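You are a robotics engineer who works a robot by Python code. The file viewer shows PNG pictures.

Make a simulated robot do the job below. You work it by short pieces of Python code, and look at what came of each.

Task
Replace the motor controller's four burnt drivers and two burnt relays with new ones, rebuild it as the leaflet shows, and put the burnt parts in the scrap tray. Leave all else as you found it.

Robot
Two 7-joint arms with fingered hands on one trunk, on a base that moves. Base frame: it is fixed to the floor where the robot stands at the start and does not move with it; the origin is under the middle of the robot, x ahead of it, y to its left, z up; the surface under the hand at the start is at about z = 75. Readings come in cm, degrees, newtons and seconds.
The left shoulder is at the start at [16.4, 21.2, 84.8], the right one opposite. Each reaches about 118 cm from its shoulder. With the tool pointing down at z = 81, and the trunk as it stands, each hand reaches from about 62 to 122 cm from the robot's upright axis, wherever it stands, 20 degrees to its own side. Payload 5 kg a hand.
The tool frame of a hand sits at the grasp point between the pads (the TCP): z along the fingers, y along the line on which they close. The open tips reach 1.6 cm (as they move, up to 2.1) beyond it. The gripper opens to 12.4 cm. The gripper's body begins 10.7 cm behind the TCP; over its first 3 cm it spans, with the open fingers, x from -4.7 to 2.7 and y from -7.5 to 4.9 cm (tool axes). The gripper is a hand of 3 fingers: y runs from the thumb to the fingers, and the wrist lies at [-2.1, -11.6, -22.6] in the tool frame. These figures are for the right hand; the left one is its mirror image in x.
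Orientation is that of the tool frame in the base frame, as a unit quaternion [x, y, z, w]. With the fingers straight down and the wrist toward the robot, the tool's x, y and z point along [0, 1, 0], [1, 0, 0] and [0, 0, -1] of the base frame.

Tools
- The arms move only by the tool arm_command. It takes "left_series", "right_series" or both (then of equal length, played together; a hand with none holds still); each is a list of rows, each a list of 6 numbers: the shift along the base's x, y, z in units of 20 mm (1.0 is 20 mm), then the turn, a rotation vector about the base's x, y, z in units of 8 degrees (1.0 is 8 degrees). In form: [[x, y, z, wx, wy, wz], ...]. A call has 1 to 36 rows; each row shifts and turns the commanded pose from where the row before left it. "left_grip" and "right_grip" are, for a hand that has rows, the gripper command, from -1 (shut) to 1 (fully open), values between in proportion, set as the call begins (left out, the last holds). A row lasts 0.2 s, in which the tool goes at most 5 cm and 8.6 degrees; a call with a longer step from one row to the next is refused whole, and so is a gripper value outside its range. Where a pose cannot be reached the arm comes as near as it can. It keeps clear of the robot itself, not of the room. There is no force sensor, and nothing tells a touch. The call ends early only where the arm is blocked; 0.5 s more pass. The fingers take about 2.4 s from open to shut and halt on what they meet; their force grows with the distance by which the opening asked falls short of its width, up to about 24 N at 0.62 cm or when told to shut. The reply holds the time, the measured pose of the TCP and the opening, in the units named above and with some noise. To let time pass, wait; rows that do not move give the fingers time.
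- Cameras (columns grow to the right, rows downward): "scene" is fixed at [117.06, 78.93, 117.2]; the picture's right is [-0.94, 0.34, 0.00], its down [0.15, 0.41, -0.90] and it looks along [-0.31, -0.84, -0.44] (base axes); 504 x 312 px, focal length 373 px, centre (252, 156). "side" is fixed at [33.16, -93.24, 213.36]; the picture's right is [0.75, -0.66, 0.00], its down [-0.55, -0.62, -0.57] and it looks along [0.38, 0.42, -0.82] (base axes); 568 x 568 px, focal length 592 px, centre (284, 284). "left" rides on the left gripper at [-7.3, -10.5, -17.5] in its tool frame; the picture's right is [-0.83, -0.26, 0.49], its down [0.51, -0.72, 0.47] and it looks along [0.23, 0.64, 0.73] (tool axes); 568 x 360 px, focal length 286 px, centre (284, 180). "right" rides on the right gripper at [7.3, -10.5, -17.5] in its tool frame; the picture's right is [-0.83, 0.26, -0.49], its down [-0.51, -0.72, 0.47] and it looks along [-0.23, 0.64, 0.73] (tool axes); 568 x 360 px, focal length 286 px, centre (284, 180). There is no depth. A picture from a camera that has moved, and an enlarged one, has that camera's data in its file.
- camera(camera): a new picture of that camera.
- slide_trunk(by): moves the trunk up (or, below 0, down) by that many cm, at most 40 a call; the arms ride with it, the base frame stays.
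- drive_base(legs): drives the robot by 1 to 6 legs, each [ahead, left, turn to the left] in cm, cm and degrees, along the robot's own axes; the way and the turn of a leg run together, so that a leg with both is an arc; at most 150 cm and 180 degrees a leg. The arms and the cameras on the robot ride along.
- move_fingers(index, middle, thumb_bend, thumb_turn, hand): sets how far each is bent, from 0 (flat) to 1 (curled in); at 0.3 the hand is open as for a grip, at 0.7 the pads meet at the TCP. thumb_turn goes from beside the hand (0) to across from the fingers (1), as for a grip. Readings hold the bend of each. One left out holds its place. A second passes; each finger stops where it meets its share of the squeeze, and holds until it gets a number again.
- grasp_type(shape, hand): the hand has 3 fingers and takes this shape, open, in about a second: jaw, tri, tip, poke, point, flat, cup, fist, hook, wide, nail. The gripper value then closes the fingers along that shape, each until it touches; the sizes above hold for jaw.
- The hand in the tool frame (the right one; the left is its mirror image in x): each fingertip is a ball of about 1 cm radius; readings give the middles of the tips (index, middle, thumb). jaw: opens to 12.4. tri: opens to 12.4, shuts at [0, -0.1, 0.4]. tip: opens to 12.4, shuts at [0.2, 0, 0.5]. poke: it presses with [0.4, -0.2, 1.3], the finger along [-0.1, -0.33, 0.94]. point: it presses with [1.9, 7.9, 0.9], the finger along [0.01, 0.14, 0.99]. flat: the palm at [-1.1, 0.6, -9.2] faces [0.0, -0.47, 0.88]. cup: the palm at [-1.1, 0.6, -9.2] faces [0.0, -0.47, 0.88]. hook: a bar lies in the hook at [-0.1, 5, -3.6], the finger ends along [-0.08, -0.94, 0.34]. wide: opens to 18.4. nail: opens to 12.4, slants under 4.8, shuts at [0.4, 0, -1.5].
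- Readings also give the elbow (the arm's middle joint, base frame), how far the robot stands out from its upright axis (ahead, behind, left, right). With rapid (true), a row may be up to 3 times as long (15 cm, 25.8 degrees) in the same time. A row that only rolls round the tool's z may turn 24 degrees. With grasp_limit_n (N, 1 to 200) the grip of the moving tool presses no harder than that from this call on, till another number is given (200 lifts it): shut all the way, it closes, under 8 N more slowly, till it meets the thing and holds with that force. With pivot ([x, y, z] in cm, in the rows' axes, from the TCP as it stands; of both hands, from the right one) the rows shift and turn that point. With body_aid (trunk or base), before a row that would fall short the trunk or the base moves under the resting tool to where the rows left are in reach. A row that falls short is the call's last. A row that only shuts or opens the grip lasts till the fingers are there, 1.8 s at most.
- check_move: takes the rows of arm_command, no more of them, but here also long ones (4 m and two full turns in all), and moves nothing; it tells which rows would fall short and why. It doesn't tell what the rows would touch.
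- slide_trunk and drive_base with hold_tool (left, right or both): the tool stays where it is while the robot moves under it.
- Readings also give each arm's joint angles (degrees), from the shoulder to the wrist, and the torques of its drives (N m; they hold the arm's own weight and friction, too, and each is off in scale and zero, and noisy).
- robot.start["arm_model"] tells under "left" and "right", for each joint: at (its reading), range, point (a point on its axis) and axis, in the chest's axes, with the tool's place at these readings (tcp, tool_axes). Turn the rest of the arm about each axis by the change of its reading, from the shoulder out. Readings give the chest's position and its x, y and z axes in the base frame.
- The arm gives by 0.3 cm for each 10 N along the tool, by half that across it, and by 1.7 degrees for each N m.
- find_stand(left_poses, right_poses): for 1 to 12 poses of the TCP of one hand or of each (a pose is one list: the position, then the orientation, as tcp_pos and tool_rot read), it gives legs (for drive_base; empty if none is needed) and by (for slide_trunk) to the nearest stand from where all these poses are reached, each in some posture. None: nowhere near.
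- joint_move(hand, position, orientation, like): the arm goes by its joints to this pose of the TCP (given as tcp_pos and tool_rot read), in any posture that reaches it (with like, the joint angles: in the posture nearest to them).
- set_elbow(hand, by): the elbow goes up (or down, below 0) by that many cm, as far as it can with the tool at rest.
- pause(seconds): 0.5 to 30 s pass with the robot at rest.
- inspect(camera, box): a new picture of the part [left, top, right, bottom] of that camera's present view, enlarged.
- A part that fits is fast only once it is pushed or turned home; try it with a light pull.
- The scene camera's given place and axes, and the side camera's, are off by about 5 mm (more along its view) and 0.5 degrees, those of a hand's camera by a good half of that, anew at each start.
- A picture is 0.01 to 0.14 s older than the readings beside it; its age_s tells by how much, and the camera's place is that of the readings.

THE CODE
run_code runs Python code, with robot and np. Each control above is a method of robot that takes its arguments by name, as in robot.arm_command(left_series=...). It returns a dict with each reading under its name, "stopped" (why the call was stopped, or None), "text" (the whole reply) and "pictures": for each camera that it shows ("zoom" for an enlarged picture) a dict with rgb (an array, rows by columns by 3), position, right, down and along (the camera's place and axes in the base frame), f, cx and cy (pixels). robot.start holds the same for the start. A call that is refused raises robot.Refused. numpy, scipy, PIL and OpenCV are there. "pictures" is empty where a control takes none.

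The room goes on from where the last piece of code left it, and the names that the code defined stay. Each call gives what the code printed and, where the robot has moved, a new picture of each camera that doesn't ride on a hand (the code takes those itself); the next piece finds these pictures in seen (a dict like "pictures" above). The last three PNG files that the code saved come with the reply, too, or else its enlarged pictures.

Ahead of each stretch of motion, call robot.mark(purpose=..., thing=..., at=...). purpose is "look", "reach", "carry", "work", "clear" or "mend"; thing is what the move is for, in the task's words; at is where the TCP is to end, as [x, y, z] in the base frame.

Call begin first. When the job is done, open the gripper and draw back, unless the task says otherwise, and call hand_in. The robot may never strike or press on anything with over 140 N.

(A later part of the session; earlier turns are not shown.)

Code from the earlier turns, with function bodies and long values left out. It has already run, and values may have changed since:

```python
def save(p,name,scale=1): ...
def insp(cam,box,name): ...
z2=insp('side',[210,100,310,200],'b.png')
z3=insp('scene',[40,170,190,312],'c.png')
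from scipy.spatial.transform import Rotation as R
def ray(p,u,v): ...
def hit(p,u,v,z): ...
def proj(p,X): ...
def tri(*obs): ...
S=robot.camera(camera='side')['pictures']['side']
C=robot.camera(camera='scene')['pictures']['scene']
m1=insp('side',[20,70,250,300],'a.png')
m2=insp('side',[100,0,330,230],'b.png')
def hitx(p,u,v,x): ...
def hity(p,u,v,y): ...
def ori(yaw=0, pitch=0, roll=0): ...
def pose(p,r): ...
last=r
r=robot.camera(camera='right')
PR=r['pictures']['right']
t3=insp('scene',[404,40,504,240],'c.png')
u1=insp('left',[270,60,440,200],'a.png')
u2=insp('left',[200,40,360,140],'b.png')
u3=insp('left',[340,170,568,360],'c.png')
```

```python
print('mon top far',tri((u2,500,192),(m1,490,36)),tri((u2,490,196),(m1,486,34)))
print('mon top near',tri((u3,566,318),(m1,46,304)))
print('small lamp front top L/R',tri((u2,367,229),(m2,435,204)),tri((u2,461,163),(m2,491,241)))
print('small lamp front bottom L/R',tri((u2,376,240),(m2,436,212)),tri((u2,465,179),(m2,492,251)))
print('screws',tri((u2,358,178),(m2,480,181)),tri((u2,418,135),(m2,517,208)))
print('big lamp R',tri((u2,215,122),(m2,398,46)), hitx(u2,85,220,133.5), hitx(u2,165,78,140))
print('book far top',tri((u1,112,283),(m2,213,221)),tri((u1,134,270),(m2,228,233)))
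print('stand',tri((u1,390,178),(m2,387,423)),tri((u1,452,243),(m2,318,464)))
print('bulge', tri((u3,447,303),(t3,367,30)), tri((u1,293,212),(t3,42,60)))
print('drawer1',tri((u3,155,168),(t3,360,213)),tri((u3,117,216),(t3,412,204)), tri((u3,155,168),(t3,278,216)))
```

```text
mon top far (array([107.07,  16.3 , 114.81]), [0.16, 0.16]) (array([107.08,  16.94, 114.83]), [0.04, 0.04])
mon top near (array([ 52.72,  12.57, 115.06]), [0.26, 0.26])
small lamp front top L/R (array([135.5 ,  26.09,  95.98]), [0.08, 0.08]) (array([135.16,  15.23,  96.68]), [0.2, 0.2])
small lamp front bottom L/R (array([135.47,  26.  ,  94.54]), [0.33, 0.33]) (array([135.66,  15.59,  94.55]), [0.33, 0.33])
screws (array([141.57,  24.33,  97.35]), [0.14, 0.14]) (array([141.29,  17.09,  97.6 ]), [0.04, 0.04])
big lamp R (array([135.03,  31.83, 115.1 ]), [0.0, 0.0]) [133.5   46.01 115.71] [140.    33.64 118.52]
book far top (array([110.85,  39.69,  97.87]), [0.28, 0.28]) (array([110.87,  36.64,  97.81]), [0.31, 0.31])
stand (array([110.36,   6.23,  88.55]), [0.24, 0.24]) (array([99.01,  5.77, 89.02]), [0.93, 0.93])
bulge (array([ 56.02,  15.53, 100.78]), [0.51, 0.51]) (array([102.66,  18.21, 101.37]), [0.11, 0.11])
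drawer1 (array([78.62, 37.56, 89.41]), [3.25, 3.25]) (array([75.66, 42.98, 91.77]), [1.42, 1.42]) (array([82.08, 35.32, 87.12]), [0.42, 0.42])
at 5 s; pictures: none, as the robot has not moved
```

```python
from scipy.optimize import least_squares, minimize
AM=robot.start['arm_model']
def rotm(ax,deg):
    a=np.radians(deg);x,y,z=ax;c=np.cos(a);s=np.sin(a);C_=1-c
    return np.array([[c+x*x*C_,x*y*C_-z*s,x*z*C_+y*s],[y*x*C_+z*s,c+y*y*C_,y*z*C_-x*s],[z*x*C_-y*s,z*y*C_+x*s,c+z*z*C_]])
MOD={}
for h in ('left','right'):
    m=AM[h]; ax=np.array(m['axis']);ax/=np.linalg.norm(ax,axis=1)[:,None]
    MOD[h]=dict(at=np.array(m['at']),ax=ax,pt=np.array(m['point']),tcp=np.array(m['tcp']),T=R.from_matrix(np.array(m['tool_axes']).T).as_matrix(),rng=np.array(m['range']))
def fk(q,chest,h='left'):
    m=MOD[h];Rm=chest[1].copy();t=chest[0].copy();pts=[];axs=[]
    for i in range(7):
        pts.append(Rm@m['pt'][i]+t);axs.append(Rm@m['ax'][i])
        Ri=rotm(m['ax'][i],q[i]-m['at'][i]); t=t+Rm@(m['pt'][i]-Ri@m['pt'][i]);Rm=Rm@Ri
    return np.array(pts),np.array(axs),Rm@m['tcp']+t,Rm@m['T']
def chest_of(r): return (np.array(r['chest position'],float),R.from_matrix(np.array(r['chest axes']).T).as_matrix())
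pts,axs,tp,TR=fk(last['left_joint angles'],chest_of(last));print(pts,tp,TR,last['left_tcp_pos'])
def chest_at(x,y,hd,z=126.9,bow=25.5,cx=5.14):
    Rz=rotm([0,0,1],hd); return (np.array([x,y,0])+Rz@np.array([cx,0.1,0])+[0,0,z],Rz@rotm([0,1,0],bow))
# obstacles: (name, centre, half sizes, yaw)
OB=[('monitor',[79.9,14.9,98.5],[27.3,0.6,16.5],3.9),('bulge',[79.5,16.3,92],[23.6,1.3,9.6],3.9),('mstand',[79,19,85],[2,3,10],3.9),
('book',[102.3,37.9,86.6],[8.6,1.6,11.7],0),('bstand',[105,6.2,82],[5.8,0.6,7],2),('lamp1',[138.5,20.6,96.5],[3.3,5.6,2.2],0),('lamp2',[138.3,39.5,116],[3.3,8,2.5],0),
('wall',[146,0,120],[5,200,60],0),('desk',[98,0,70],[44,200,5],2.3),('drawersA',[104,-6,82],[6,7,7.5],0),('drawersB',[77,37,81.5],[9,8,6.5],0),('drawersC',[96,48,81.5],[6,8,6.5],0),
('leaf1',[124,-20,90],[4,18,16],0),('leaf2',[118,-20,83],[5,19,9],0),('plant',[118,-72,86],[10,10,12],0),('stick',[83,-10,80],[2,2,6],0)]
OBm=[(n,np.array(c,float),np.array(hs,float),rotm([0,0,1],yw)) for n,c,hs,yw in OB]
def spheres(q,chest,h='left'):
    pts,axs,tp,TR=fk(q,chest,h);sg=1 if h=='left' else -1
    sh,el,wr=pts[1],pts[3],pts[5];L=[];N=[]
    def add(p,r,n):L.append([*p,r]);N.append(n)
    for s in np.linspace(0,1,6):add(sh+(el-sh)*s,7,'upper')
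    add(el+axs[3]*2,7,'elbow');add(el-axs[3]*2,7,'elbow')
    f=-axs[4] if (wr-el)@axs[4]<0 else axs[4]
    for d,r_ in [(5,4.8),(9,5),(15,7),(19,7.6),(23,7.3),(30,5),(36,5)]:add(wr-f*d,r_,'fore%d'%d)
    add(wr+axs[5]*1.5,4.6,'wrist');add(wr-axs[5]*1.5,4.6,'wrist')
    for p,r_,n in [([2.1*sg,-8,-17.8],4,'hand'),([0.5*sg,-4,-13.5],4,'hand'),([0.5*sg,0,-11],4,'hand'),([0.5*sg,3,-8],3.3,'hand'),([0,-5,-8],2.5,'thumb'),([-7.3*sg,-10.5,-17.5],2.8,'cam')]:
        add(tp+TR@np.array(p),r_,n)
    return np.array(L),N
def clear(q,chest,h='left',detail=False):
    L,N=spheres(q,chest,h);best=[]
    for n,c,hs,Rm in OBm:
        d=np.linalg.norm(np.maximum(np.abs((L[:,:3]-c)@Rm)-hs,0),axis=1)-L[:,3]
        i=d.argmin();best.append((round(float(d[i]),1),n,N[i]) if detail else d[i])
    return sorted(best)[:3] if detail else min(best)
def swivel(q,chest,h='left'):
    pts=fk(q,chest,h)[0];sh,el,wr=pts[1],pts[3],pts[5];a=(wr-sh)/np.linalg.norm(wr-sh)
    up=np.array([0,0,1.])-a*a[2];up/=np.linalg.norm(up);lf=np.cross(up,a);e=el-sh
    return np.degrees(np.arctan2(e@up,e@lf))
def ik(p,Rt,chest,q0,h='left',sw=None,w=0.002):
    m=MOD[h];Rt=Rt.as_matrix() if hasattr(Rt,'as_matrix') else Rt;q0=np.clip(np.array(q0,float),m['rng'][:,0]+.01,m['rng'][:,1]-.01)
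    def res(q):
        pts,axs,tp,TR=fk(q,chest,h)
        e=[tp-p,R.from_matrix(TR@Rt.T).as_rotvec()*30,(q-q0)*w*(0.1 if sw is not None else 1)]
        if sw is not None:e.append([(swivel(q,chest,h)-sw)*0.03])
        return np.concatenate(e)
    s=least_squares(res,q0,bounds=(m['rng'][:,0],m['rng'][:,1]),max_nfev=60)
    return s.x,float(np.linalg.norm(s.fun[:6]))
print(swivel(last['left_joint angles'],chest_of(last)),swivel(robot.start['left_joint angles'],chest_of(robot.start)))
tg={'K2':([121.8,13.4,78],ori(-85)),'K1':([121.5,17.5,78],ori(-85)),'J4':([126.3,16,78],ori(-85)),'J3':([126,20,78],ori(-85)),'J2':([125.6,24,78],ori(-85)),'J1':([125.3,28,78],ori(-85)),'J1x':([125.3,28,78],ori(5)),'J2x':([125.6,24,78],ori(5)),
'nutL':([125,31.1,81],ori(-30)),'nutR':([126.6,12.6,81],ori(-70)),'bridge':([125.8,21.8,80],ori(5)),'bridgeY':([125.8,21.8,80],ori(-85))}
ch=chest_at(30,15,-45)
for n,(p,Rt) in tg.items():
    for sw in (0,45,80):
        q,e=ik(np.array(p),Rt,ch,[90,40,-40,50,70,-70,0],sw=sw)
        print(n,sw,q.round(0),round(e,2),clear(q,ch,detail=True))
```

```text
[[  6.8   12.72 126.04]
 [  6.8   21.1  126.04]
 [ 15.61  32.38 127.14]
 [ 37.79  57.16 132.53]
 [ 44.12  50.56 143.89]
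 [ 52.13  31.69 165.83]
 [ 55.44  31.68 161.44]] [ 63.68  29.51 143.28] [[ 0.  1. -0.]
 [ 1. -0. -0.]
 [-0. -0. -1.]] [63.54, 29.54, 143.04]
-35.47862480745764 -32.482503705825465
K2 0 [ 51.  73. -38.  75. 110. -52. -59.] 0.0 [(-0.6, 'book', 'fore15'), (6.0, 'monitor', 'cam'), (7.1, 'lamp1', 'wrist')]
K2 45 [ 131.   72. -147.   75.  160.  -34.  -85.] 0.01 [(5.7, 'book', 'fore15'), (6.0, 'monitor', 'cam'), (7.7, 'desk', 'hand')]
K2 80 [ 130.   71. -147.   75.  160.  -34.  -85.] 0.08 [(5.7, 'book', 'fore15'), (6.0, 'monitor', 'cam'), (7.6, 'lamp1', 'wrist')]
K1 0 [ 40.  74. -26.  76. 111. -53. -62.] 0.0 [(-0.9, 'book', 'fore15'), (7.7, 'desk', 'hand'), (8.1, 'lamp1', 'wrist')]
K1 45 [ 132.   76. -147.   76.  157.  -36.  -85.] 0.02 [(4.7, 'book', 'fore15'), (7.7, 'desk', 'hand'), (8.3, 'lamp1', 'hand')]
K1 80 [ 132.   76. -147.   75.  157.  -36.  -86.] 0.09 [(4.7, 'book', 'fore15'), (7.6, 'desk', 'hand'), (8.2, 'lamp1', 'hand')]
J4 0 [ 59.  71. -45.  65. 115. -55. -67.] 0.0 [(-0.3, 'book', 'fore19'), (3.2, 'lamp1', 'wrist'), (7.7, 'desk', 'hand')]
J4 45 [ 124.   70. -141.   65.  164.  -41.  -90.] 0.01 [(3.5, 'lamp1', 'hand'), (6.1, 'book', 'fore15'), (7.7, 'desk', 'hand')]
J4 80 [ 124.   70. -142.   65.  164.  -41.  -90.] 0.07 [(3.5, 'lamp1', 'hand'), (6.2, 'book', 'fore15'), (7.7, 'desk', 'hand')]
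J3 0 [ 51.  73. -37.  65. 115. -57. -70.] 0.0 [(-0.3, 'book', 'fore19'), (4.0, 'lamp1', 'hand'), (7.7, 'desk', 'hand')]
J3 45 [ 125.   73. -143.   65.  164.  -43.  -92.] 0.01 [(4.0, 'lamp1', 'hand'), (5.6, 'book', 'fore15'), (7.7, 'desk', 'hand')]
J3 80 [ 126.   73. -143.   65.  164.  -42.  -92.] 0.07 [(4.0, 'lamp1', 'hand'), (5.6, 'book', 'fore15'), (7.7, 'desk', 'hand')]
J2 0 [ 42.  74. -27.  65. 116. -59. -73.] 0.0 [(0.4, 'book', 'fore15'), (6.0, 'lamp1', 'hand'), (7.7, 'desk', 'hand')]
J2 45 [ 127.   76. -145.   65.  164.  -44.  -94.] 0.01 [(4.2, 'book', 'cam'), (6.0, 'lamp1', 'hand'), (7.7, 'desk', 'hand')]
J2 80 [ 127.   76. -145.   65.  164.  -44.  -94.] 0.07 [(4.2, 'book', 'cam'), (6.0, 'lamp1', 'hand'), (7.7, 'desk', 'hand')]
J1 0 [ 34.  74. -18.  64. 117. -61. -76.] 0.0 [(1.9, 'book', 'fore15'), (6.9, 'lamp1', 'hand'), (7.7, 'desk', 'hand')]
J1 45 [ 129.   78. -147.   64.  164.  -47.  -97.] 0.01 [(3.4, 'book', 'cam'), (6.9, 'lamp1', 'hand'), (7.7, 'desk', 'hand')]
J1 80 [ 129.   78. -147.   64.  164.  -47.  -97.] 0.06 [(3.4, 'book', 'cam'), (6.9, 'lamp1', 'hand'), (7.7, 'desk', 'hand')]
J1x 0 [  8.  74.   2.  93.  38. -56.  67.] 0.0 [(-1.1, 'book', 'fore15'), (5.9, 'monitor', 'cam'), (7.5, 'lamp1', 'hand')]
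J1x 45 [ 139.   87. -147.   93.   43.  -43.   86.] 0.04 [(1.6, 'book', 'fore5'), (5.9, 'monitor', 'cam'), (7.5, 'lamp1', 'hand')]
J1x 80 [ 139.   87. -147.   93.   43.  -43.   87.] 0.12 [(1.6, 'book', 'fore5'), (6.0, 'monitor', 'cam'), (7.5, 'lamp1', 'hand')]
J2x 0 [ 21.  75. -11.  93.  38. -58.  70.] 0.0 [(-1.1, 'book', 'fore15'), (4.6, 'monitor', 'wrist'), (6.6, 'bulge', 'wrist')]
J2x 45 [ 137.   82. -147.   93.   44.  -44.   92.] 0.03 [(4.1, 'book', 'fore15'), (4.9, 'monitor', 'wrist'), (6.8, 'bulge', 'wrist')]
J2x 80 [ 137.   82. -147.   92.   44.  -44.   92.] 0.09 [(4.1, 'book', 'fore15'), (4.9, 'monitor', 'wrist'), (6.8, 'bulge', 'wrist')]
nutL 0 [ 151.  100. -147.   88.   76.  -32.   13.] 0.05 [(1.9, 'book', 'wrist'), (6.6, 'lamp1', 'hand'), (9.2, 'monitor', 'upper')]
nutL 45 [  6. 103. -27.  88.  93.  -9.  20.] 0.0 [(1.8, 'book', 'wrist'), (6.5, 'lamp1', 'hand'), (9.2, 'monitor', 'upper')]
nutL 80 [-21. 124. -28.  88.  94.  17.  42.] 0.0 [(1.5, 'book', 'wrist'), (6.5, 'lamp1', 'hand'), (9.2, 'monitor', 'upper')]
nutR 0 [ 59.  74. -45.  74. 104. -46. -42.] 0.0 [(1.9, 'book', 'fore19'), (4.7, 'lamp1', 'hand'), (6.6, 'monitor', 'cam')]
nutR 45 [ 133.   71. -147.   74.  153.  -28.  -65.] 0.01 [(4.7, 'lamp1', 'hand'), (6.6, 'monitor', 'cam'), (8.4, 'book', 'fore15')]
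nutR 80 [ 133.   71. -147.   73.  153.  -28.  -66.] 0.08 [(4.7, 'lamp1', 'hand'), (6.7, 'monitor', 'cam'), (8.4, 'book', 'fore15')]
bridge 0 [ 28.  76. -17.  93.  39. -60.  71.] 0.0 [(0.8, 'book', 'fore15'), (3.1, 'monitor', 'wrist'), (5.7, 'lamp1', 'hand')]
bridge 45 [ 139.   80. -147.   93.   46.  -46.   91.] 0.03 [(3.4, 'monitor', 'wrist'), (5.7, 'lamp1', 'hand'), (6.0, 'book', 'fore15')]
bridge 80 [ 139.   80. -147.   93.   46.  -46.   91.] 0.09 [(3.4, 'monitor', 'wrist'), (5.7, 'lamp1', 'hand'), (6.0, 'book', 'fore15')]
bridgeY 0 [ 47.  75. -32.  67. 116. -58. -70.] 0.0 [(1.6, 'book', 'fore15'), (4.8, 'lamp1', 'hand'), (8.6, 'lamp2', 'wrist')]
bridgeY 45 [ 131.   75. -147.   66.  162.  -44.  -91.] 0.01 [(4.8, 'lamp1', 'hand'), (5.4, 'book', 'cam'), (8.2, 'lamp2', 'wrist')]
bridgeY 80 [ 131.   75. -147.   66.  162.  -44.  -91.] 0.1 [(4.8, 'lamp1', 'hand'), (5.5, 'book', 'cam'), (8.2, 'lamp2', 'wrist')]
at 5 s; pictures: none, as the robot has not moved
```

```python
g1=insp('side',[125,160,230,265],'a.png')
g2=insp('side',[0,418,150,568],'b.png')
g3=insp('scene',[424,90,504,230],'c.png')
for (xb,yb,hd) in [(30,15,-20),(30,5,-20),(30,25,-20),(33,10,-10),(35,10,0),(28,15,-30)]:
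    ch=chest_at(xb,yb,hd);out=[]
    for n in ('K2','K1','J4','J1','J1x','nutL','bridge'):
        p,Rt=tg[n]
        for sw in (45,):
            q,e=ik(np.array(p),Rt,ch,[100,40,-80,50,120,-50,-40],sw=sw)
            print((xb,yb,hd),n,sw,q.round(0),round(e,2),clear(q,ch,detail=True)[:2])
```

```text
a.png (568, 568, 3)
b.png (568, 568, 3)
c.png (312, 504, 3)
(30, 15, -20) K2 45 [ 117.   36. -134.   60.  164.  -39.  -84.] 0.01 [(4.9, 'book', 'fore15'), (6.0, 'monitor', 'cam')]
(30, 15, -20) K1 45 [ 118.   39. -135.   61.  164.  -40.  -86.] 0.01 [(4.1, 'book', 'fore15'), (7.7, 'desk', 'hand')]
(30, 15, -20) J4 45 [ 112.   34. -130.   46.  164.  -48.  -87.] 0.01 [(3.5, 'lamp1', 'hand'), (4.4, 'book', 'fore15')]
(30, 15, -20) J1 45 [ 113.   43. -130.   49.  164.  -52.  -93.] 0.01 [(3.4, 'book', 'cam'), (6.9, 'lamp1', 'hand')]
(30, 15, -20) J1x 45 [ 127.   43. -146.   82.   54.  -33.   96.] 0.0 [(2.6, 'book', 'fore5'), (5.9, 'monitor', 'cam')]
(30, 15, -20) nutL 45 [ 130.   50. -147.   78.  102.  -12.   15.] 0.0 [(1.9, 'book', 'wrist'), (6.5, 'lamp1', 'hand')]
(30, 15, -20) bridge 45 [ 128.   38. -145.   81.   58.  -36.   96.] 0.0 [(3.5, 'monitor', 'wrist'), (5.7, 'lamp1', 'hand')]
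(30, 5, -20) K2 45 [ 118.   44. -135.   60.  164.  -43.  -90.] 0.01 [(5.3, 'book', 'fore15'), (6.0, 'monitor', 'cam')]
(30, 5, -20) K1 45 [ 118.   47. -135.   61.  164.  -45.  -92.] 0.01 [(4.2, 'book', 'fore15'), (7.7, 'desk', 'hand')]
(30, 5, -20) J4 45 [ 112.   40. -129.   46.  164.  -53.  -93.] 0.01 [(3.5, 'lamp1', 'wrist'), (4.7, 'book', 'fore15')]
(30, 5, -20) J1 45 [ 111.   48. -128.   44.  164.  -59.  -99.] 0.01 [(3.3, 'book', 'fore15'), (6.9, 'lamp1', 'hand')]
(30, 5, -20) J1x 45 [ 129.   52. -147.   81.   54.  -29.   88.] 0.0 [(2.8, 'book', 'fore5'), (5.9, 'monitor', 'cam')]
(30, 5, -20) nutL 45 [ 131.   58. -147.   75.  127.  -14.  -17.] 0.0 [(2.7, 'book', 'wrist'), (6.5, 'lamp1', 'hand')]
(30, 5, -20) bridge 45 [ 130.   47. -147.   82.   56.  -32.   91.] 0.0 [(3.4, 'monitor', 'wrist'), (5.7, 'lamp1', 'hand')]
(30, 25, -20) K2 45 [ 116.   27. -133.   55.  164.  -38.  -79.] 0.01 [(4.4, 'book', 'fore15'), (6.0, 'monitor', 'cam')]
(30, 25, -20) K1 45 [ 117.   31. -134.   58.  164.  -38.  -81.] 0.01 [(4.0, 'book', 'fore15'), (7.7, 'desk', 'hand')]
(30, 25, -20) J4 45 [ 111.   25. -129.   41.  164.  -47.  -82.] 0.01 [(3.5, 'lamp1', 'hand'), (4.0, 'book', 'fore15')]
(30, 25, -20) J1 45 [ 114.   36. -131.   50.  164.  -47.  -88.] 0.01 [(3.4, 'book', 'cam'), (6.9, 'lamp1', 'hand')]
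(30, 25, -20) J1x 45 [ 125.   35. -143.   79.   57.  -37.   99.] 0.0 [(2.4, 'book', 'fore5'), (5.9, 'monitor', 'cam')]
(30, 25, -20) nutL 45 [ 129.   42. -146.   79.   84.  -14.   40.] 0.0 [(1.5, 'book', 'wrist'), (6.5, 'lamp1', 'hand')]
(30, 25, -20) bridge 45 [ 126.   29. -142.   77.   62.  -40.   98.] 0.0 [(3.5, 'monitor', 'wrist'), (5.7, 'lamp1', 'hand')]
(33, 10, -10) K2 45 [ 117.   28. -134.   59.  164.  -41.  -86.] 0.01 [(5.0, 'book', 'fore15'), (6.0, 'monitor', 'cam')]
(33, 10, -10) K1 45 [ 117.   31. -134.   61.  164.  -42.  -88.] 0.01 [(4.1, 'book', 'fore15'), (7.7, 'desk', 'hand')]
(33, 10, -10) J4 45 [ 112.   25. -130.   45.  164.  -50.  -89.] 0.01 [(3.5, 'lamp1', 'hand'), (4.4, 'book', 'fore15')]
(33, 10, -10) J1 45 [ 113.   34. -130.   47.  164.  -54.  -95.] 0.01 [(3.4, 'book', 'cam'), (6.9, 'lamp1', 'hand')]
(33, 10, -10) J1x 45 [ 126.   36. -144.   81.   54.  -32.   94.] 0.0 [(2.7, 'book', 'fore5'), (5.9, 'monitor', 'cam')]
(33, 10, -10) nutL 45 [ 129.   42. -146.   77.  114.  -12.    2.] 0.0 [(2.2, 'book', 'wrist'), (6.5, 'lamp1', 'hand')]
(33, 10, -10) bridge 45 [ 127.   31. -143.   81.   58.  -35.   95.] 0.0 [(3.4, 'monitor', 'wrist'), (5.7, 'lamp1', 'hand')]
(35, 10, 0) K2 45 [ 115.   15. -133.   54.  164.  -43.  -85.] 0.01 [(4.7, 'book', 'fore15'), (6.0, 'monitor', 'cam')]
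(35, 10, 0) K1 45 [ 116.   19. -133.   56.  164.  -44.  -88.] 0.01 [(3.7, 'book', 'fore15'), (7.7, 'desk', 'hand')]
(35, 10, 0) J4 45 [ 111.   12. -130.   38.  164.  -53.  -89.] 0.01 [(3.5, 'lamp1', 'hand'), (3.9, 'book', 'fore15')]
(35, 10, 0) J1 45 [ 111.   21. -130.   41.  164.  -56.  -95.] 0.01 [(3.4, 'book', 'cam'), (6.9, 'lamp1', 'hand')]
(35, 10, 0) J1x 45 [ 124.   24. -141.   78.   57.  -32.   92.] 0.0 [(2.6, 'book', 'fore5'), (5.9, 'monitor', 'cam')]
(35, 10, 0) nutL 45 [ 126.   30. -142.   74.  118.  -13.   -1.] 0.0 [(2.3, 'book', 'wrist'), (6.5, 'lamp1', 'hand')]
(35, 10, 0) bridge 45 [ 125.   19. -140.   77.   61.  -35.   92.] 0.0 [(3.4, 'monitor', 'wrist'), (5.7, 'lamp1', 'hand')]
(28, 15, -30) K2 45 [ 119.   49. -136.   62.  164.  -39.  -85.] 0.01 [(5.1, 'book', 'fore15'), (6.0, 'monitor', 'cam')]
(28, 15, -30) K1 45 [ 120.   52. -137.   64.  164.  -40.  -88.] 0.01 [(4.3, 'book', 'fore15'), (7.7, 'desk', 'hand')]
(28, 15, -30) J4 45 [ 113.   47. -130.   49.  164.  -48.  -88.] 0.01 [(3.5, 'lamp1', 'hand'), (4.7, 'book', 'fore15')]
(28, 15, -30) J1 45 [ 113.   55. -130.   51.  164.  -52.  -95.] 0.01 [(3.4, 'book', 'cam'), (6.9, 'lamp1', 'hand')]
(28, 15, -30) J1x 45 [ 130.   57. -147.   83.   52.  -34.   94.] 0.0 [(2.5, 'book', 'fore5'), (5.9, 'monitor', 'cam')]
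(28, 15, -30) nutL 45 [ 133.   65. -147.   79.   98.  -15.   13.] 0.01 [(1.9, 'book', 'wrist'), (6.5, 'lamp1', 'hand')]
(28, 15, -30) bridge 45 [ 131.   52. -147.   83.   55.  -37.   95.] 0.0 [(3.5, 'monitor', 'wrist'), (5.7, 'lamp1', 'hand')]
at 5 s; pictures: a.png, b.png, c.png
```

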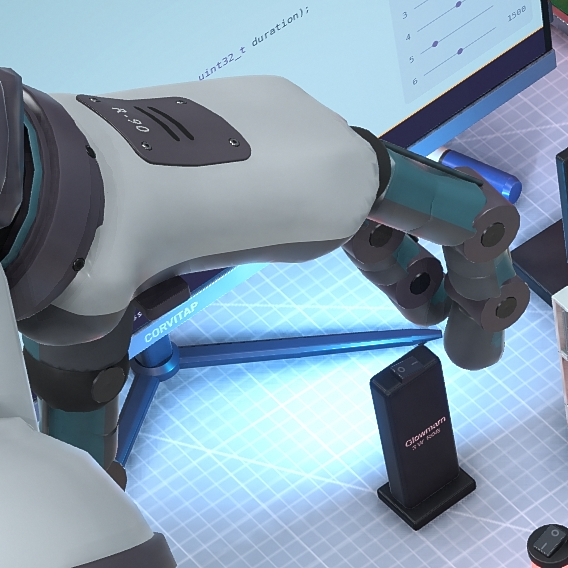

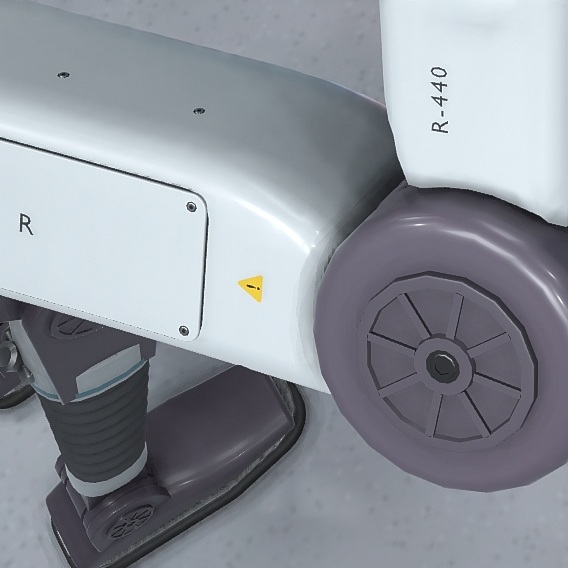

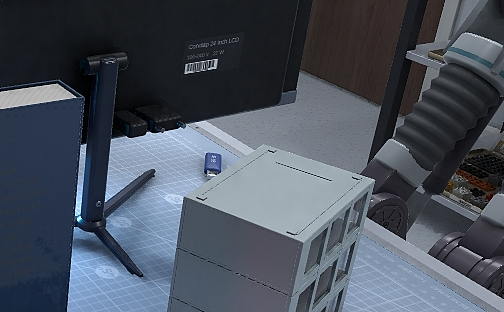

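```python
from scipy.spatial.transform import Slerp
def state():
    global last
    r=robot.camera(camera='scene'); 
    if 'left_tcp_pos' in r: last=r
    return r
r=state(); print(r.keys())
def cur(h='left',r=None):
    r=r or last
    return np.array(r[h+'_tcp_pos'],float),R.from_quat(r[h+'_tool_rot'])
def dense(p0,r0,wps,blend=4.0,n=400):
    P=[np.array(p0,float)]+[np.array(w[0],float) for w in wps];Q=[r0]
    for w in wps: Q.append(w[1] if len(w)>1 and w[1] is not None else Q[-1])
    L=[max(np.linalg.norm(P[i+1]-P[i]),np.degrees((Q[i+1]*Q[i].inv()).magnitude())*0.5,1e-3) for i in range(len(P)-1)]
    s=np.concatenate([[0],np.cumsum(L)]);sl=Slerp(s,R.concatenate(Q));P=np.array(P)
    t=np.linspace(0,s[-1],n);X=np.stack([np.interp(t,s,P[:,k]) for k in range(3)],1);RR=sl(t)
    for i in range(1,len(P)-1):
        b=min(blend,L[i-1]*0.5,L[i]*0.5);m=np.abs(t-s[i])<b
        if not m.any():continue
        a=((t[m]-s[i]+b)/(2*b))[:,None]
        A=P[i]-(P[i]-P[i-1])*b/L[i-1];B=P[i]+(P[i+1]-P[i])*b/L[i]
        X[m]=(1-a)**2*A+2*a*(1-a)*P[i]+a*a*B
    return t,X,RR
def plan(p0,r0,wps,v=4.0,vend=None,nrows=None,blend=4.0,acc=1.3):
    t,X,RR=dense(p0,r0,wps,blend);S_=t[-1];vend=vend if vend is not None else min(v,0.6)
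    vv=np.minimum(v,np.minimum(np.sqrt(min(v,0.8)**2+2*acc*t),np.sqrt(vend**2+2*acc*0.6*(S_-t))))
    tau=np.concatenate([[0],np.cumsum(np.diff(t)/((vv[1:]+vv[:-1])/2))])
    n=nrows or max(1,int(np.ceil(tau[-1])))
    ts=np.interp(np.linspace(0,tau[-1],n+1),tau,t);ts[-1]=S_
    Ps=np.stack([np.interp(ts,t,X[:,k]) for k in range(3)],1);Rs=Slerp(t,RR)(np.clip(ts,0,S_))
    rows=[[float(x) for x in np.concatenate([(Ps[i+1]-Ps[i])/2,np.degrees((Rs[i+1]*Rs[i].inv()).as_rotvec())/8])] for i in range(n)]
    return rows,Ps,Rs
def simulate(Ps,Rs,q0=None,ch=None,h='left',sw=None,verbose=False):
    q=np.array(last[h+'_joint angles'] if q0 is None else q0,float);ch=ch or chest_of(last);out=[]
    for i in range(1,len(Ps)):
        q,e=ik(Ps[i],Rs[i],ch,q,h,sw=sw);c=clear(q,ch,h,True);out.append((c[0],i,round(e,2)))
        if verbose:print(i,Ps[i],q.round(0),round(e,2),round(swivel(q,ch,h)),c[:2])
    return q,min(out),max(o[2] for o in out)
def show(r,h='left'):
    global last
    last=r;p,Rt=cur(h);q=r[h+'_joint angles'];ch=chest_of(r)
    y=Rt.apply([0,1,0]);z=Rt.apply([0,0,1])
    print('t',r['t'],'stopped',r['stopped'],'| tcp',p,'yaw %.1f'%np.degrees(np.arctan2(y[1],y[0])),'z',z.round(3),'| w',r[h+'_grip_width'],'q',q,'sw %.0f'%swivel(q,ch,h),clear(q,ch,h,True)[:2])
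    print('   tips',r[h+'_fingertips'],'tq',r[h+'_joint torques'],'base',r['robot x, y, heading'],'chest',r['chest position'])
print('mug',hit(S,150,84,75),'seam',hit(m2,300,247,75),hit(m2,343,228,75),'scale',hit(S,128,95,76))
print('cart leg',[hit(C,443,v,0) for v in (150,170)], 'leg',hit(S,45,268,0))
print('books',tri((C,137,22),(PR,668/1.5,460/1.5)),tri((C,166,23),(PR,667/1.5,523/1.5)), tri((C,166,23),(PR,730/1.5,523/1.5)))
```

```text
dict_keys(['stopped', 'text', 'taken', 'pictures'])
mug [118.47  77.78  75.  ] seam [132.61  53.1   75.  ] [140.05  52.3   75.  ] scale [108.36  76.58  76.  ]
cart leg [array([-101.81, -107.52,    0.  ]), array([-77.47, -83.01,   0.  ])] leg [56.24 93.51  0.  ]
books (array([  99.8 , -115.33,   92.66]), [5.91, 5.91]) (array([  86.3 , -113.24,   92.34]), [5.78, 5.78]) (array([  87.88, -127.73,   93.34]), [1.46, 1.46])
at 5 s; pictures: none, as the robot has not moved
```

```python
def leg_to(x,y,hd):
    bx,by,bh=last['robot x, y, heading'];dh=hd-bh
    d=rotm([0,0,1],-bh-dh/2)@np.array([x-bx,y-by,0]);a=np.radians(dh/2);k=a/np.sin(a) if abs(a)>1e-6 else 1
    return [float(d[0]*k),float(d[1]*k),float(dh)]
STA=(31.5,6,-18)
lg=leg_to(*STA);print(lg)
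robot.mark(purpose='reach',thing="motor controller's nuts",at=[101,14.5,143])
r=robot.drive_base(legs=[lg]);print(r['text']);show(r)
r=robot.camera(camera='left'); save(r['pictures']['left'],'b.png',1.5); PL2=r['pictures']['left']
```

```text
[30.41016102976712, 11.089169691195721, -18.0]
t: 8.0
left_tcp_pos: [101.46, 14.32, 142.97]
left_tool_rot: [0.811, 0.585, -0.001, 0.001]
left_grip_width: 12.36
left_shape: jaw
left_bend: [0.3, 0.3, 0.3, 0.97]
left_fingertips: [[-0.93, 7.1, 0.38], [1.68, 7.12, 0.56], [-0.04, -7.19, 0.21]]
left_joint angles: [122.7, 51.8, -43.9, 105.9, 77.4, -115.0, 44.0]
left_joint torques: [31.31, -3.76, 11.82, -2.09, -0.55, 0.79, 0.07]
left_elbow: [85.45, 48.48, 132.33]
right_tcp_pos: [79.43, -44.42, 135.0]
right_tool_rot: [0.81, 0.586, -0.001, 0.0]
right_grip_width: 12.38
right_shape: jaw
right_bend: [0.3, 0.3, 0.3, 0.97]
right_fingertips: [[0.91, 7.17, 0.33], [-1.58, 7.15, 0.49], [-0.04, -7.2, 0.18]]
right_joint angles: [110.5, 60.3, -37.9, 115.8, -102.2, 110.5, -135.9]
right_joint torques: [39.64, 2.67, 13.95, -2.27, -0.63, -0.68, 0.47]
right_elbow: [43.12, -62.36, 126.28]
trunk travel left (down, up): [-45.1, 11.2]
robot x, y, heading: [31.99, 5.91, -18.1]
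stands out: [73.3, 26.0, 66.9, 71.2]
chest position: [36.56, 4.59, 126.76]
chest axes: [[0.8561, -0.2833, -0.4322], [0.3142, 0.9494, -0.0001], [0.4103, -0.1357, 0.9018]]
t 8.0 stopped None | tcp [101.46  14.32 142.97] yaw -18.4 z [-0. -0. -1.] | w 12.36 q [122.7, 51.8, -43.9, 105.9, 77.4, -115.0, 44.0] sw -36 [(10.0, 'monitor', 'upper'), (20.9, 'bulge', 'upper')]
   tips [[-0.93, 7.1, 0.38], [1.68, 7.12, 0.56], [-0.04, -7.19, 0.21]] tq [31.31, -3.76, 11.82, -2.09, -0.55, 0.79, 0.07] base [31.99, 5.91, -18.1] chest [36.56, 4.59, 126.76]
at 8 s; pictures: scene, side, b.png
```

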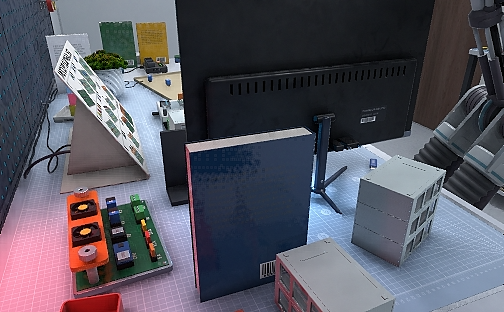

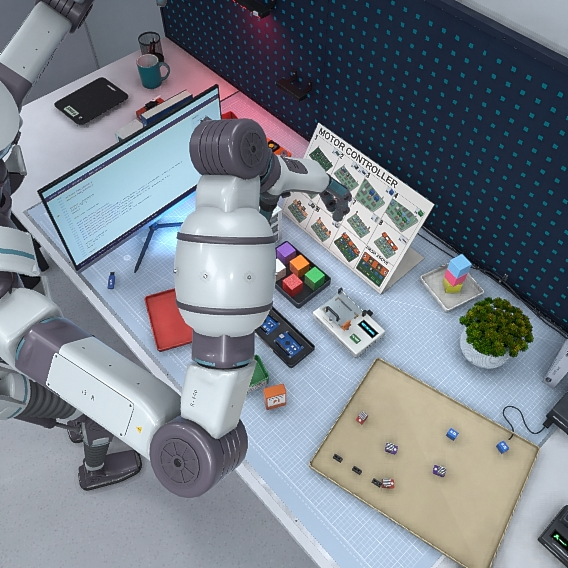

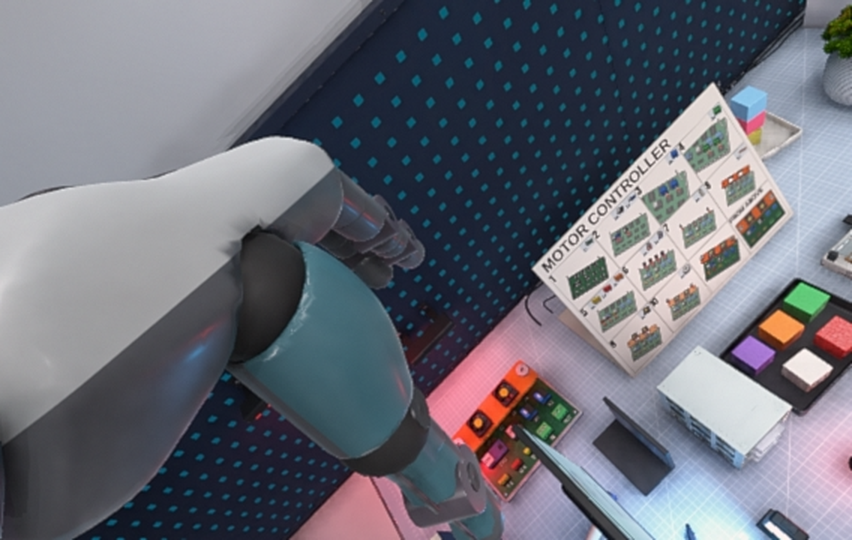

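```python
def gv(w): return float(np.clip(-1+2*w/12.4,-1,1))
pL,rL=cur('left');pR,rR=cur('right')
Rb=rotm([0,0,1],-18);tR=np.array([32,6,0])+Rb@np.array([46,-58,128.])
wl=[([120,22,116],ori(-60))];wr=[(tR,ori(-48))]
rowsL,Ps,Rs=plan(pL,rL,wl,v=3.6);rowsR,PsR,RsR=plan(pR,rR,wr,v=3.6,nrows=len(rowsL))
print(len(rowsL),tR);print(simulate(Ps,Rs,sw=-36),simulate(Ps,Rs),simulate(PsR,RsR,h='right'))
c=robot.check_move(left_series=rowsL,right_series=rowsR);print(c['text'])
```

```text
12 [ 57.83 -63.38 128.  ]
(array([ 90.1 ,  55.59, -33.74,  84.85,  84.81, -87.77, -21.34]), ((10.0, 'monitor', 'upper'), 1, 0.0), 0.0) (array([ 94.44,  58.63, -41.9 ,  84.85,  89.04, -83.63, -21.11]), ((10.0, 'monitor', 'upper'), 1, 0.0), 0.0) (array([ 100.25,  104.43,  -42.36,  123.42,  -96.88,   91.08, -131.54]), ((30.1, 'monitor', 'upper'), 1, 0.0), 0.0)
every row is in reach
left fingertips at the last pose, as now bent (base frame): [[122.7, 15.4, 115.8], [124.8, 16.6, 115.7], [116.3, 28.2, 116.0]]
right fingertips at the last pose, as now bent (base frame): [[63.1, -68.0, 127.7], [61.3, -69.7, 127.6], [52.8, -57.9, 127.9]]
at 8 s; pictures: scene, side
```

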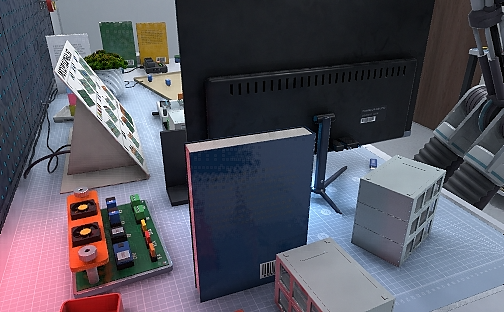

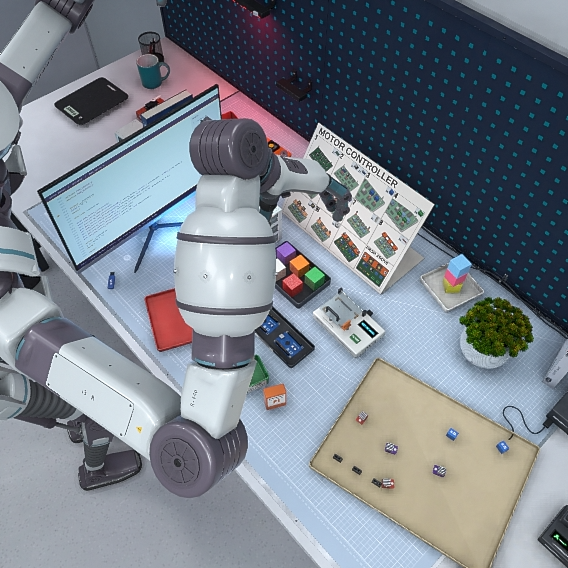

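```python
robot.mark(purpose='reach',thing="motor controller's right nut",at=[120,22,116])
r=robot.arm_command(left_series=rowsL,right_series=rowsR,left_grip=gv(4.8));show(r);print(r['right_tcp_pos'],r['right_elbow'],r['left_elbow'],r['stands out'],list(r['pictures']))
def cam(name='left',fn=None,scale=1.5):
    p=robot.camera(camera=name)['pictures'][name]
    if fn: save(p,fn,scale)
    return p
PL3=cam('left','a.png');PR3=cam('right','b.png')
```

```text
t 10.8 stopped None | tcp [119.94  22.01 116.13] yaw -59.7 z [ 0.  0. -1.] | w 4.78 q [99.7, 60.7, -50.0, 84.7, 92.4, -80.4, -20.9] sw -25 [(9.9, 'monitor', 'upper'), (15.2, 'lamp2', 'hand')]
   tips [[-0.72, 3.38, 0.49], [1.49, 3.43, 0.52], [-0.03, -3.49, 0.36]] tq [33.33, 8.21, 17.03, 4.89, 0.65, 0.91, 0.23] base [32.0, 5.92, -18.1] chest [36.49, 4.67, 126.55]
[57.54, -63.33, 128.08] [9.19, -58.38, 129.71] [81.45, 54.53, 120.9] [86.6, 26.0, 70.2, 76.7] []
at 11 s; pictures: scene, side, a.png, b.png
```

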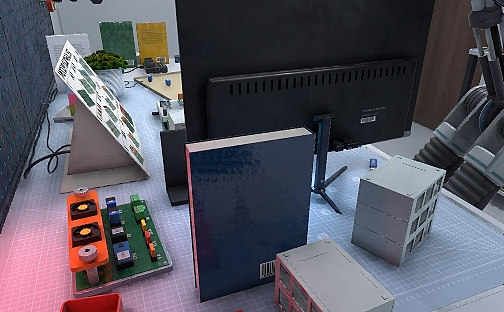

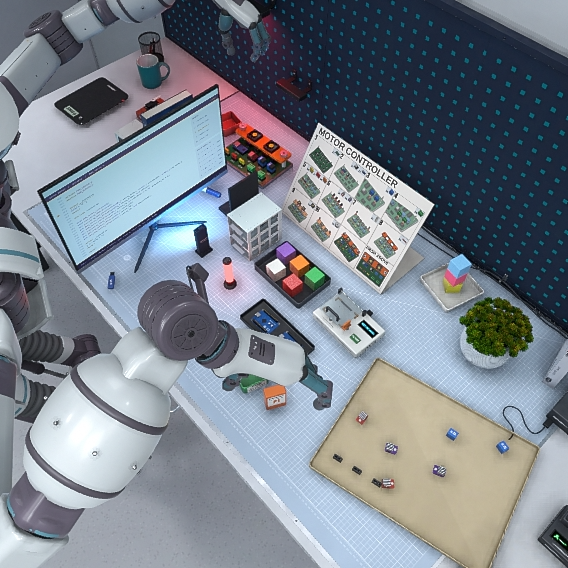

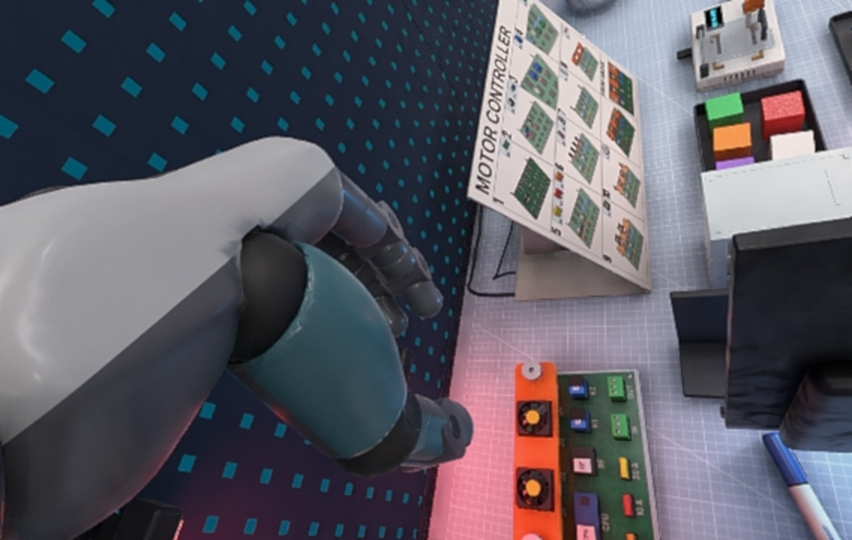

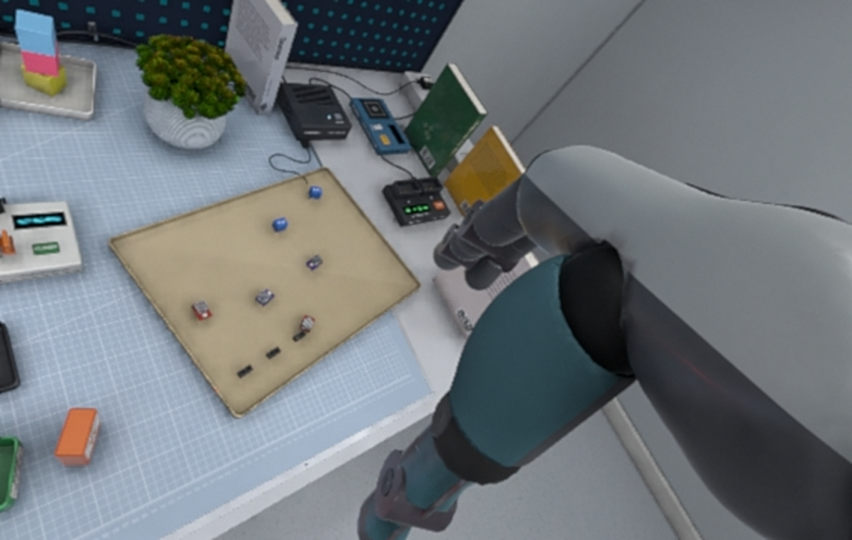

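```python
print('side wall',hit(PR3,612/1.5,402/1.5,4),hit(PR3,695/1.5,535/1.5,4),'corner',hit(PR3,512/1.5,148/1.5,75),hit(PR3,645/1.5,0,75))
print('grey box',hit(PR3,435/1.5,275/1.5,78),hit(PR3,535/1.5,255/1.5,78))
v1=insp('left',[330,232,445,305],'a.png')
v2=insp('left',[350,85,465,185],'b.png')
v3=insp('left',[320,287,435,360],'c.png')
```

```text
side wall [  13.54 -242.05    4.  ] [ -53.06 -244.61    4.  ] corner [ 114.73 -170.1    75.  ] [ 279.31 -496.57   75.  ]
grey box [  78.26 -110.98   78.  ] [  76.1  -146.09   78.  ]
a.png (360, 568, 3)
b.png (360, 568, 3)
c.png (360, 568, 3)
at 11 s; pictures: a.png, b.png, c.png
```

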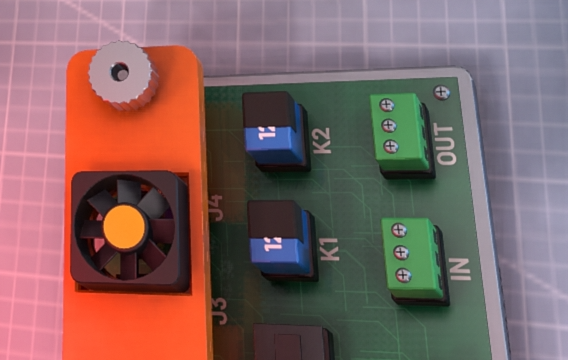

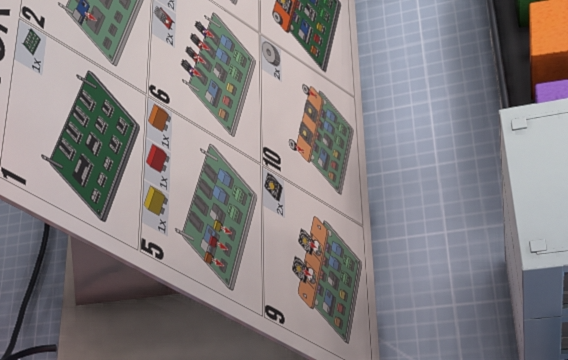

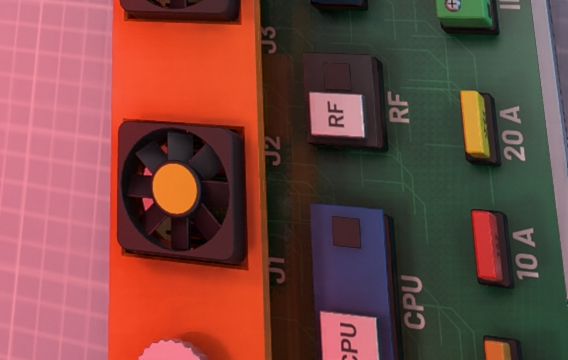

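```python
print('nutR',tri((v1,120,72),(z3,177,44),(z2,419,300)))
print({k:np.array(v).round(5).tolist() for k,v in v1.items() if k!='rgb'})
pL,rL=cur();ch=chest_of(last)
for sw in (0,20,35,50):
    q,e=ik(pL,rL,ch,last['left_joint angles'],sw=sw);print('sw',sw,q.round(0),round(e,2),'elbow',fk(q,ch)[0][3])
    for nm,wp in dict(nutR=[([126.5,12.6,92],ori(-60)),([126.5,12.6,81.8],ori(-60))],nutL=[([125,31.1,92],ori(-60)),([125,31.1,81.8],ori(-60))],J4=[([126.3,16,90],ori(-85)),([126.3,16,78],ori(-85))],J1=[([125.3,28,90],ori(-85)),([125.3,28,78],ori(-85))]).items():
        rows,Ps,Rs=plan(pL,rL,wp);q2,c,e2=simulate(Ps,Rs,q0=q);print('    ',nm,q2.round(0),round(swivel(q2,ch)),c,e2)
```

```text
nutR (array([126.46,  12.43,  81.46]), [0.22, 0.16, 0.27])
{'position': [108.19, 27.31, 133.72], 'right': [-0.8483, -0.1897, -0.4944], 'down': [0.0759, 0.8804, -0.4681], 'along': [0.524, -0.4347, -0.7325], 'f': 1409.2, 'cx': -226.4, 'cy': -256.4, 'age_s': 0.016}
sw 0 [ 135.   65. -100.   85.  112.  -63.  -25.] 0.0 elbow [ 79.19  56.99 132.62]
     nutR [ 106.   49. -102.   67.  115.  -37.  -37.] 13 ((4.3, 'monitor', 'cam'), 6, 0.0) 0.0
     nutL [ 105.   62. -101.   66.  126.  -43.  -57.] 15 ((-0.1, 'book', 'cam'), 12, 0.0) 0.0
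     J4 [100.  44. -95.  50. 130. -57. -78.] 10 ((1.1, 'book', 'fore19'), 13, 0.0) 0.0
     J1 [ 99.  51. -95.  49. 134. -61. -87.] 13 ((1.8, 'book', 'fore15'), 13, 0.0) 0.0
sw 20 [ 159.   59. -137.   85.  131.  -51.  -33.] 0.0 elbow [ 77.68  55.08 142.15]
     nutR [ 119.   45. -127.   67.  139.  -29.  -49.] 31 ((4.3, 'monitor', 'cam'), 6, 0.0) 0.0
     nutL [ 119.   58. -127.   66.  147.  -37.  -67.] 31 ((-0.1, 'book', 'cam'), 12, 0.0) 0.0
     J4 [ 109.   42. -118.   50.  151.  -51.  -86.] 28 ((3.5, 'lamp1', 'hand'), 11, 0.0) 0.0
     J1 [ 110.   49. -120.   49.  154.  -57.  -94.] 31 ((3.3, 'book', 'fore15'), 13, 0.0) 0.0
sw 35 [ 164.   55. -147.   85.  139.  -48.  -38.] 0.01 elbow [ 77.28  53.61 145.33]
     nutR [ 122.   43. -133.   67.  147.  -27.  -53.] 36 ((4.3, 'monitor', 'cam'), 6, 0.0) 0.0
     nutL [ 122.   57. -133.   66.  153.  -36.  -70.] 35 ((-0.1, 'book', 'cam'), 12, 0.0) 0.0
     J4 [ 112.   41. -124.   50.  157.  -51.  -88.] 33 ((3.5, 'lamp1', 'hand'), 11, 0.0) 0.0
     J1 [ 112.   48. -126.   49.  160.  -56.  -96.] 36 ((3.4, 'book', 'cam'), 11, 0.0) 0.0
sw 50 [ 164.   55. -147.   85.  139.  -48.  -38.] 0.03 elbow [ 77.3   53.58 145.33]
     nutR [ 122.   43. -133.   67.  147.  -27.  -53.] 36 ((4.3, 'monitor', 'cam'), 6, 0.0) 0.0
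     nutL [ 122.   57. -133.   66.  153.  -36.  -70.] 35 ((-0.1, 'book', 'cam'), 12, 0.0) 0.0
     J4 [ 112.   41. -124.   50.  157.  -51.  -88.] 33 ((3.5, 'lamp1', 'hand'), 11, 0.0) 0.0
     J1 [ 112.   48. -126.   49.  160.  -56.  -96.] 36 ((3.4, 'book', 'cam'), 11, 0.0) 0.0
at 11 s; pictures: none, as the robot has not moved
```

```python
robot.mark(purpose='reach',thing="motor controller's right nut",at=[126.5,12.5,81.8])
r=robot.set_elbow(hand='left',by=22);show(r);print(r['left_elbow'])
def go(wps,grip=None,v=4.0,vend=None,blend=4.0,minc=1.0,lim=None,dry=False,start=None,tail=0,sim=True,**kw):
    p0,r0=start or cur()
    rows,Ps,Rs=plan(p0,r0,wps,v=v,vend=vend,blend=blend)
    if sim:
        q,c,e=simulate(Ps,Rs);print('plan',len(rows),'rows; min clearance',c,'ik err',e,'q end',q.round(0))
        if c[0][0]<minc or e>0.3: raise RuntimeError('clearance/ik')
    if dry:return rows
    a=dict(left_series=rows+[[0.]*6]*tail,**kw)
    if grip is not None:a['left_grip']=grip
    if lim is not None:a['grasp_limit_n']=lim
    r=robot.arm_command(**a);show(r)
    global CMD
    CMD=(Ps[-1],Rs[-1])
    return r
go([([123.5,18,104],ori(-66)),([126.3,12.8,93],ori(-70))],dry=True)
```

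```text
t 14.0 stopped None | tcp [119.95  22.   116.14] yaw -59.6 z [ 0.  0. -1.] | w 4.8 q [158.5, 58.6, -137.3, 84.7, 130.7, -51.2, -33.2] sw 20 [(10.0, 'monitor', 'upper'), (15.2, 'lamp2', 'hand')]
   tips [[-0.72, 3.38, 0.49], [1.49, 3.43, 0.52], [-0.03, -3.49, 0.36]] tq [32.04, -19.63, 16.61, -5.17, 0.74, 0.8, 0.35] base [31.99, 5.92, -18.1] chest [36.46, 4.63, 126.63]
[77.49, 54.88, 142.35]
plan 10 rows; min clearance ((5.8, 'lamp1', 'hand'), 10, 0.0) ik err 0.0 q end [ 128.   47. -127.   68.  142.  -42.  -56.]
at 14 s; pictures: scene, side
```

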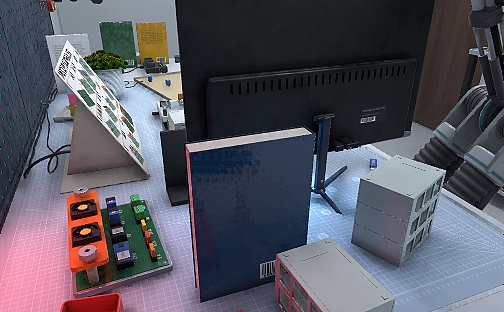

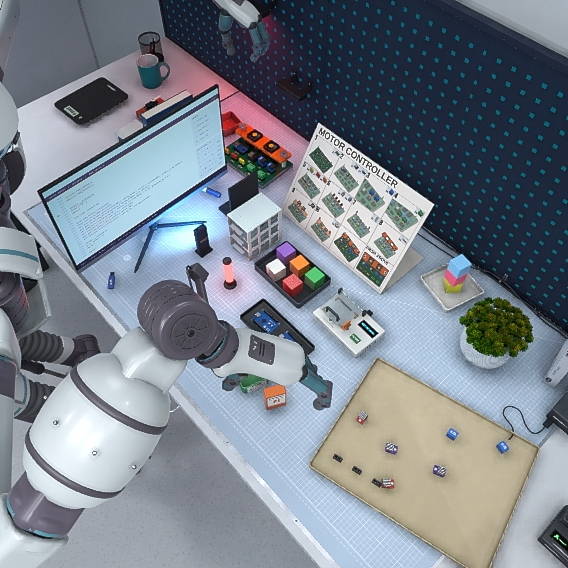

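```python
LOG=[]
def snap(tag,box=None,fn=None,n=1,scale=1.5):
    # left camera picture, kept together with the tool pose
    if box is None:p=robot.camera(camera='left')['pictures']['left']
    else:p=robot.inspect(camera='left',box=[float(b) for b in box])['pictures']['zoom']
    p=dict(p);p['tool']=cur();p['tag']=tag;LOG.append(p)
    if fn:save(p,fn,scale if box is None else 1)
    return p
def boxat(p,X,w):
    u,v=proj(p,X);h=w*360/568
    l=float(np.clip(u-w/2,0,568-w));t=float(np.clip(v-h/2,0,360-h));return [l,t,l+w,t+h]
r=go([([124,18,103],ori(-72)),([126.4,12.5,89.5],ori(-80))],blend=8)
A1=snap('A1',fn='a.png')
A1z=snap('A1z',boxat(A1,[124,13.5,80],150),'b.png')
s1=insp('scene',[30,130,190,250],'c.png')
```

```text
plan 11 rows; min clearance ((4.8, 'lamp1', 'hand'), 11, 0.0) ik err 0.0 q end [ 122.   44. -122.   61.  146.  -48.  -70.]
t 16.7 stopped None | tcp [126.31  12.45  89.5 ] yaw -80.2 z [-0. -0. -1.] | w 4.8 q [116.8, 45.7, -113.2, 61.0, 138.2, -50.8, -67.0] sw 20 [(4.9, 'lamp1', 'hand'), (5.8, 'lamp2', 'wrist')]
   tips [[-0.72, 3.38, 0.49], [1.49, 3.43, 0.52], [-0.03, -3.49, 0.36]] tq [42.98, -1.95, 14.52, -2.15, 0.97, 0.32, 0.19] base [32.0, 5.92, -18.1] chest [36.31, 4.71, 126.88]
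c.png (312, 504, 3)
at 17 s; pictures: scene, side, a.png, b.png, c.png
```

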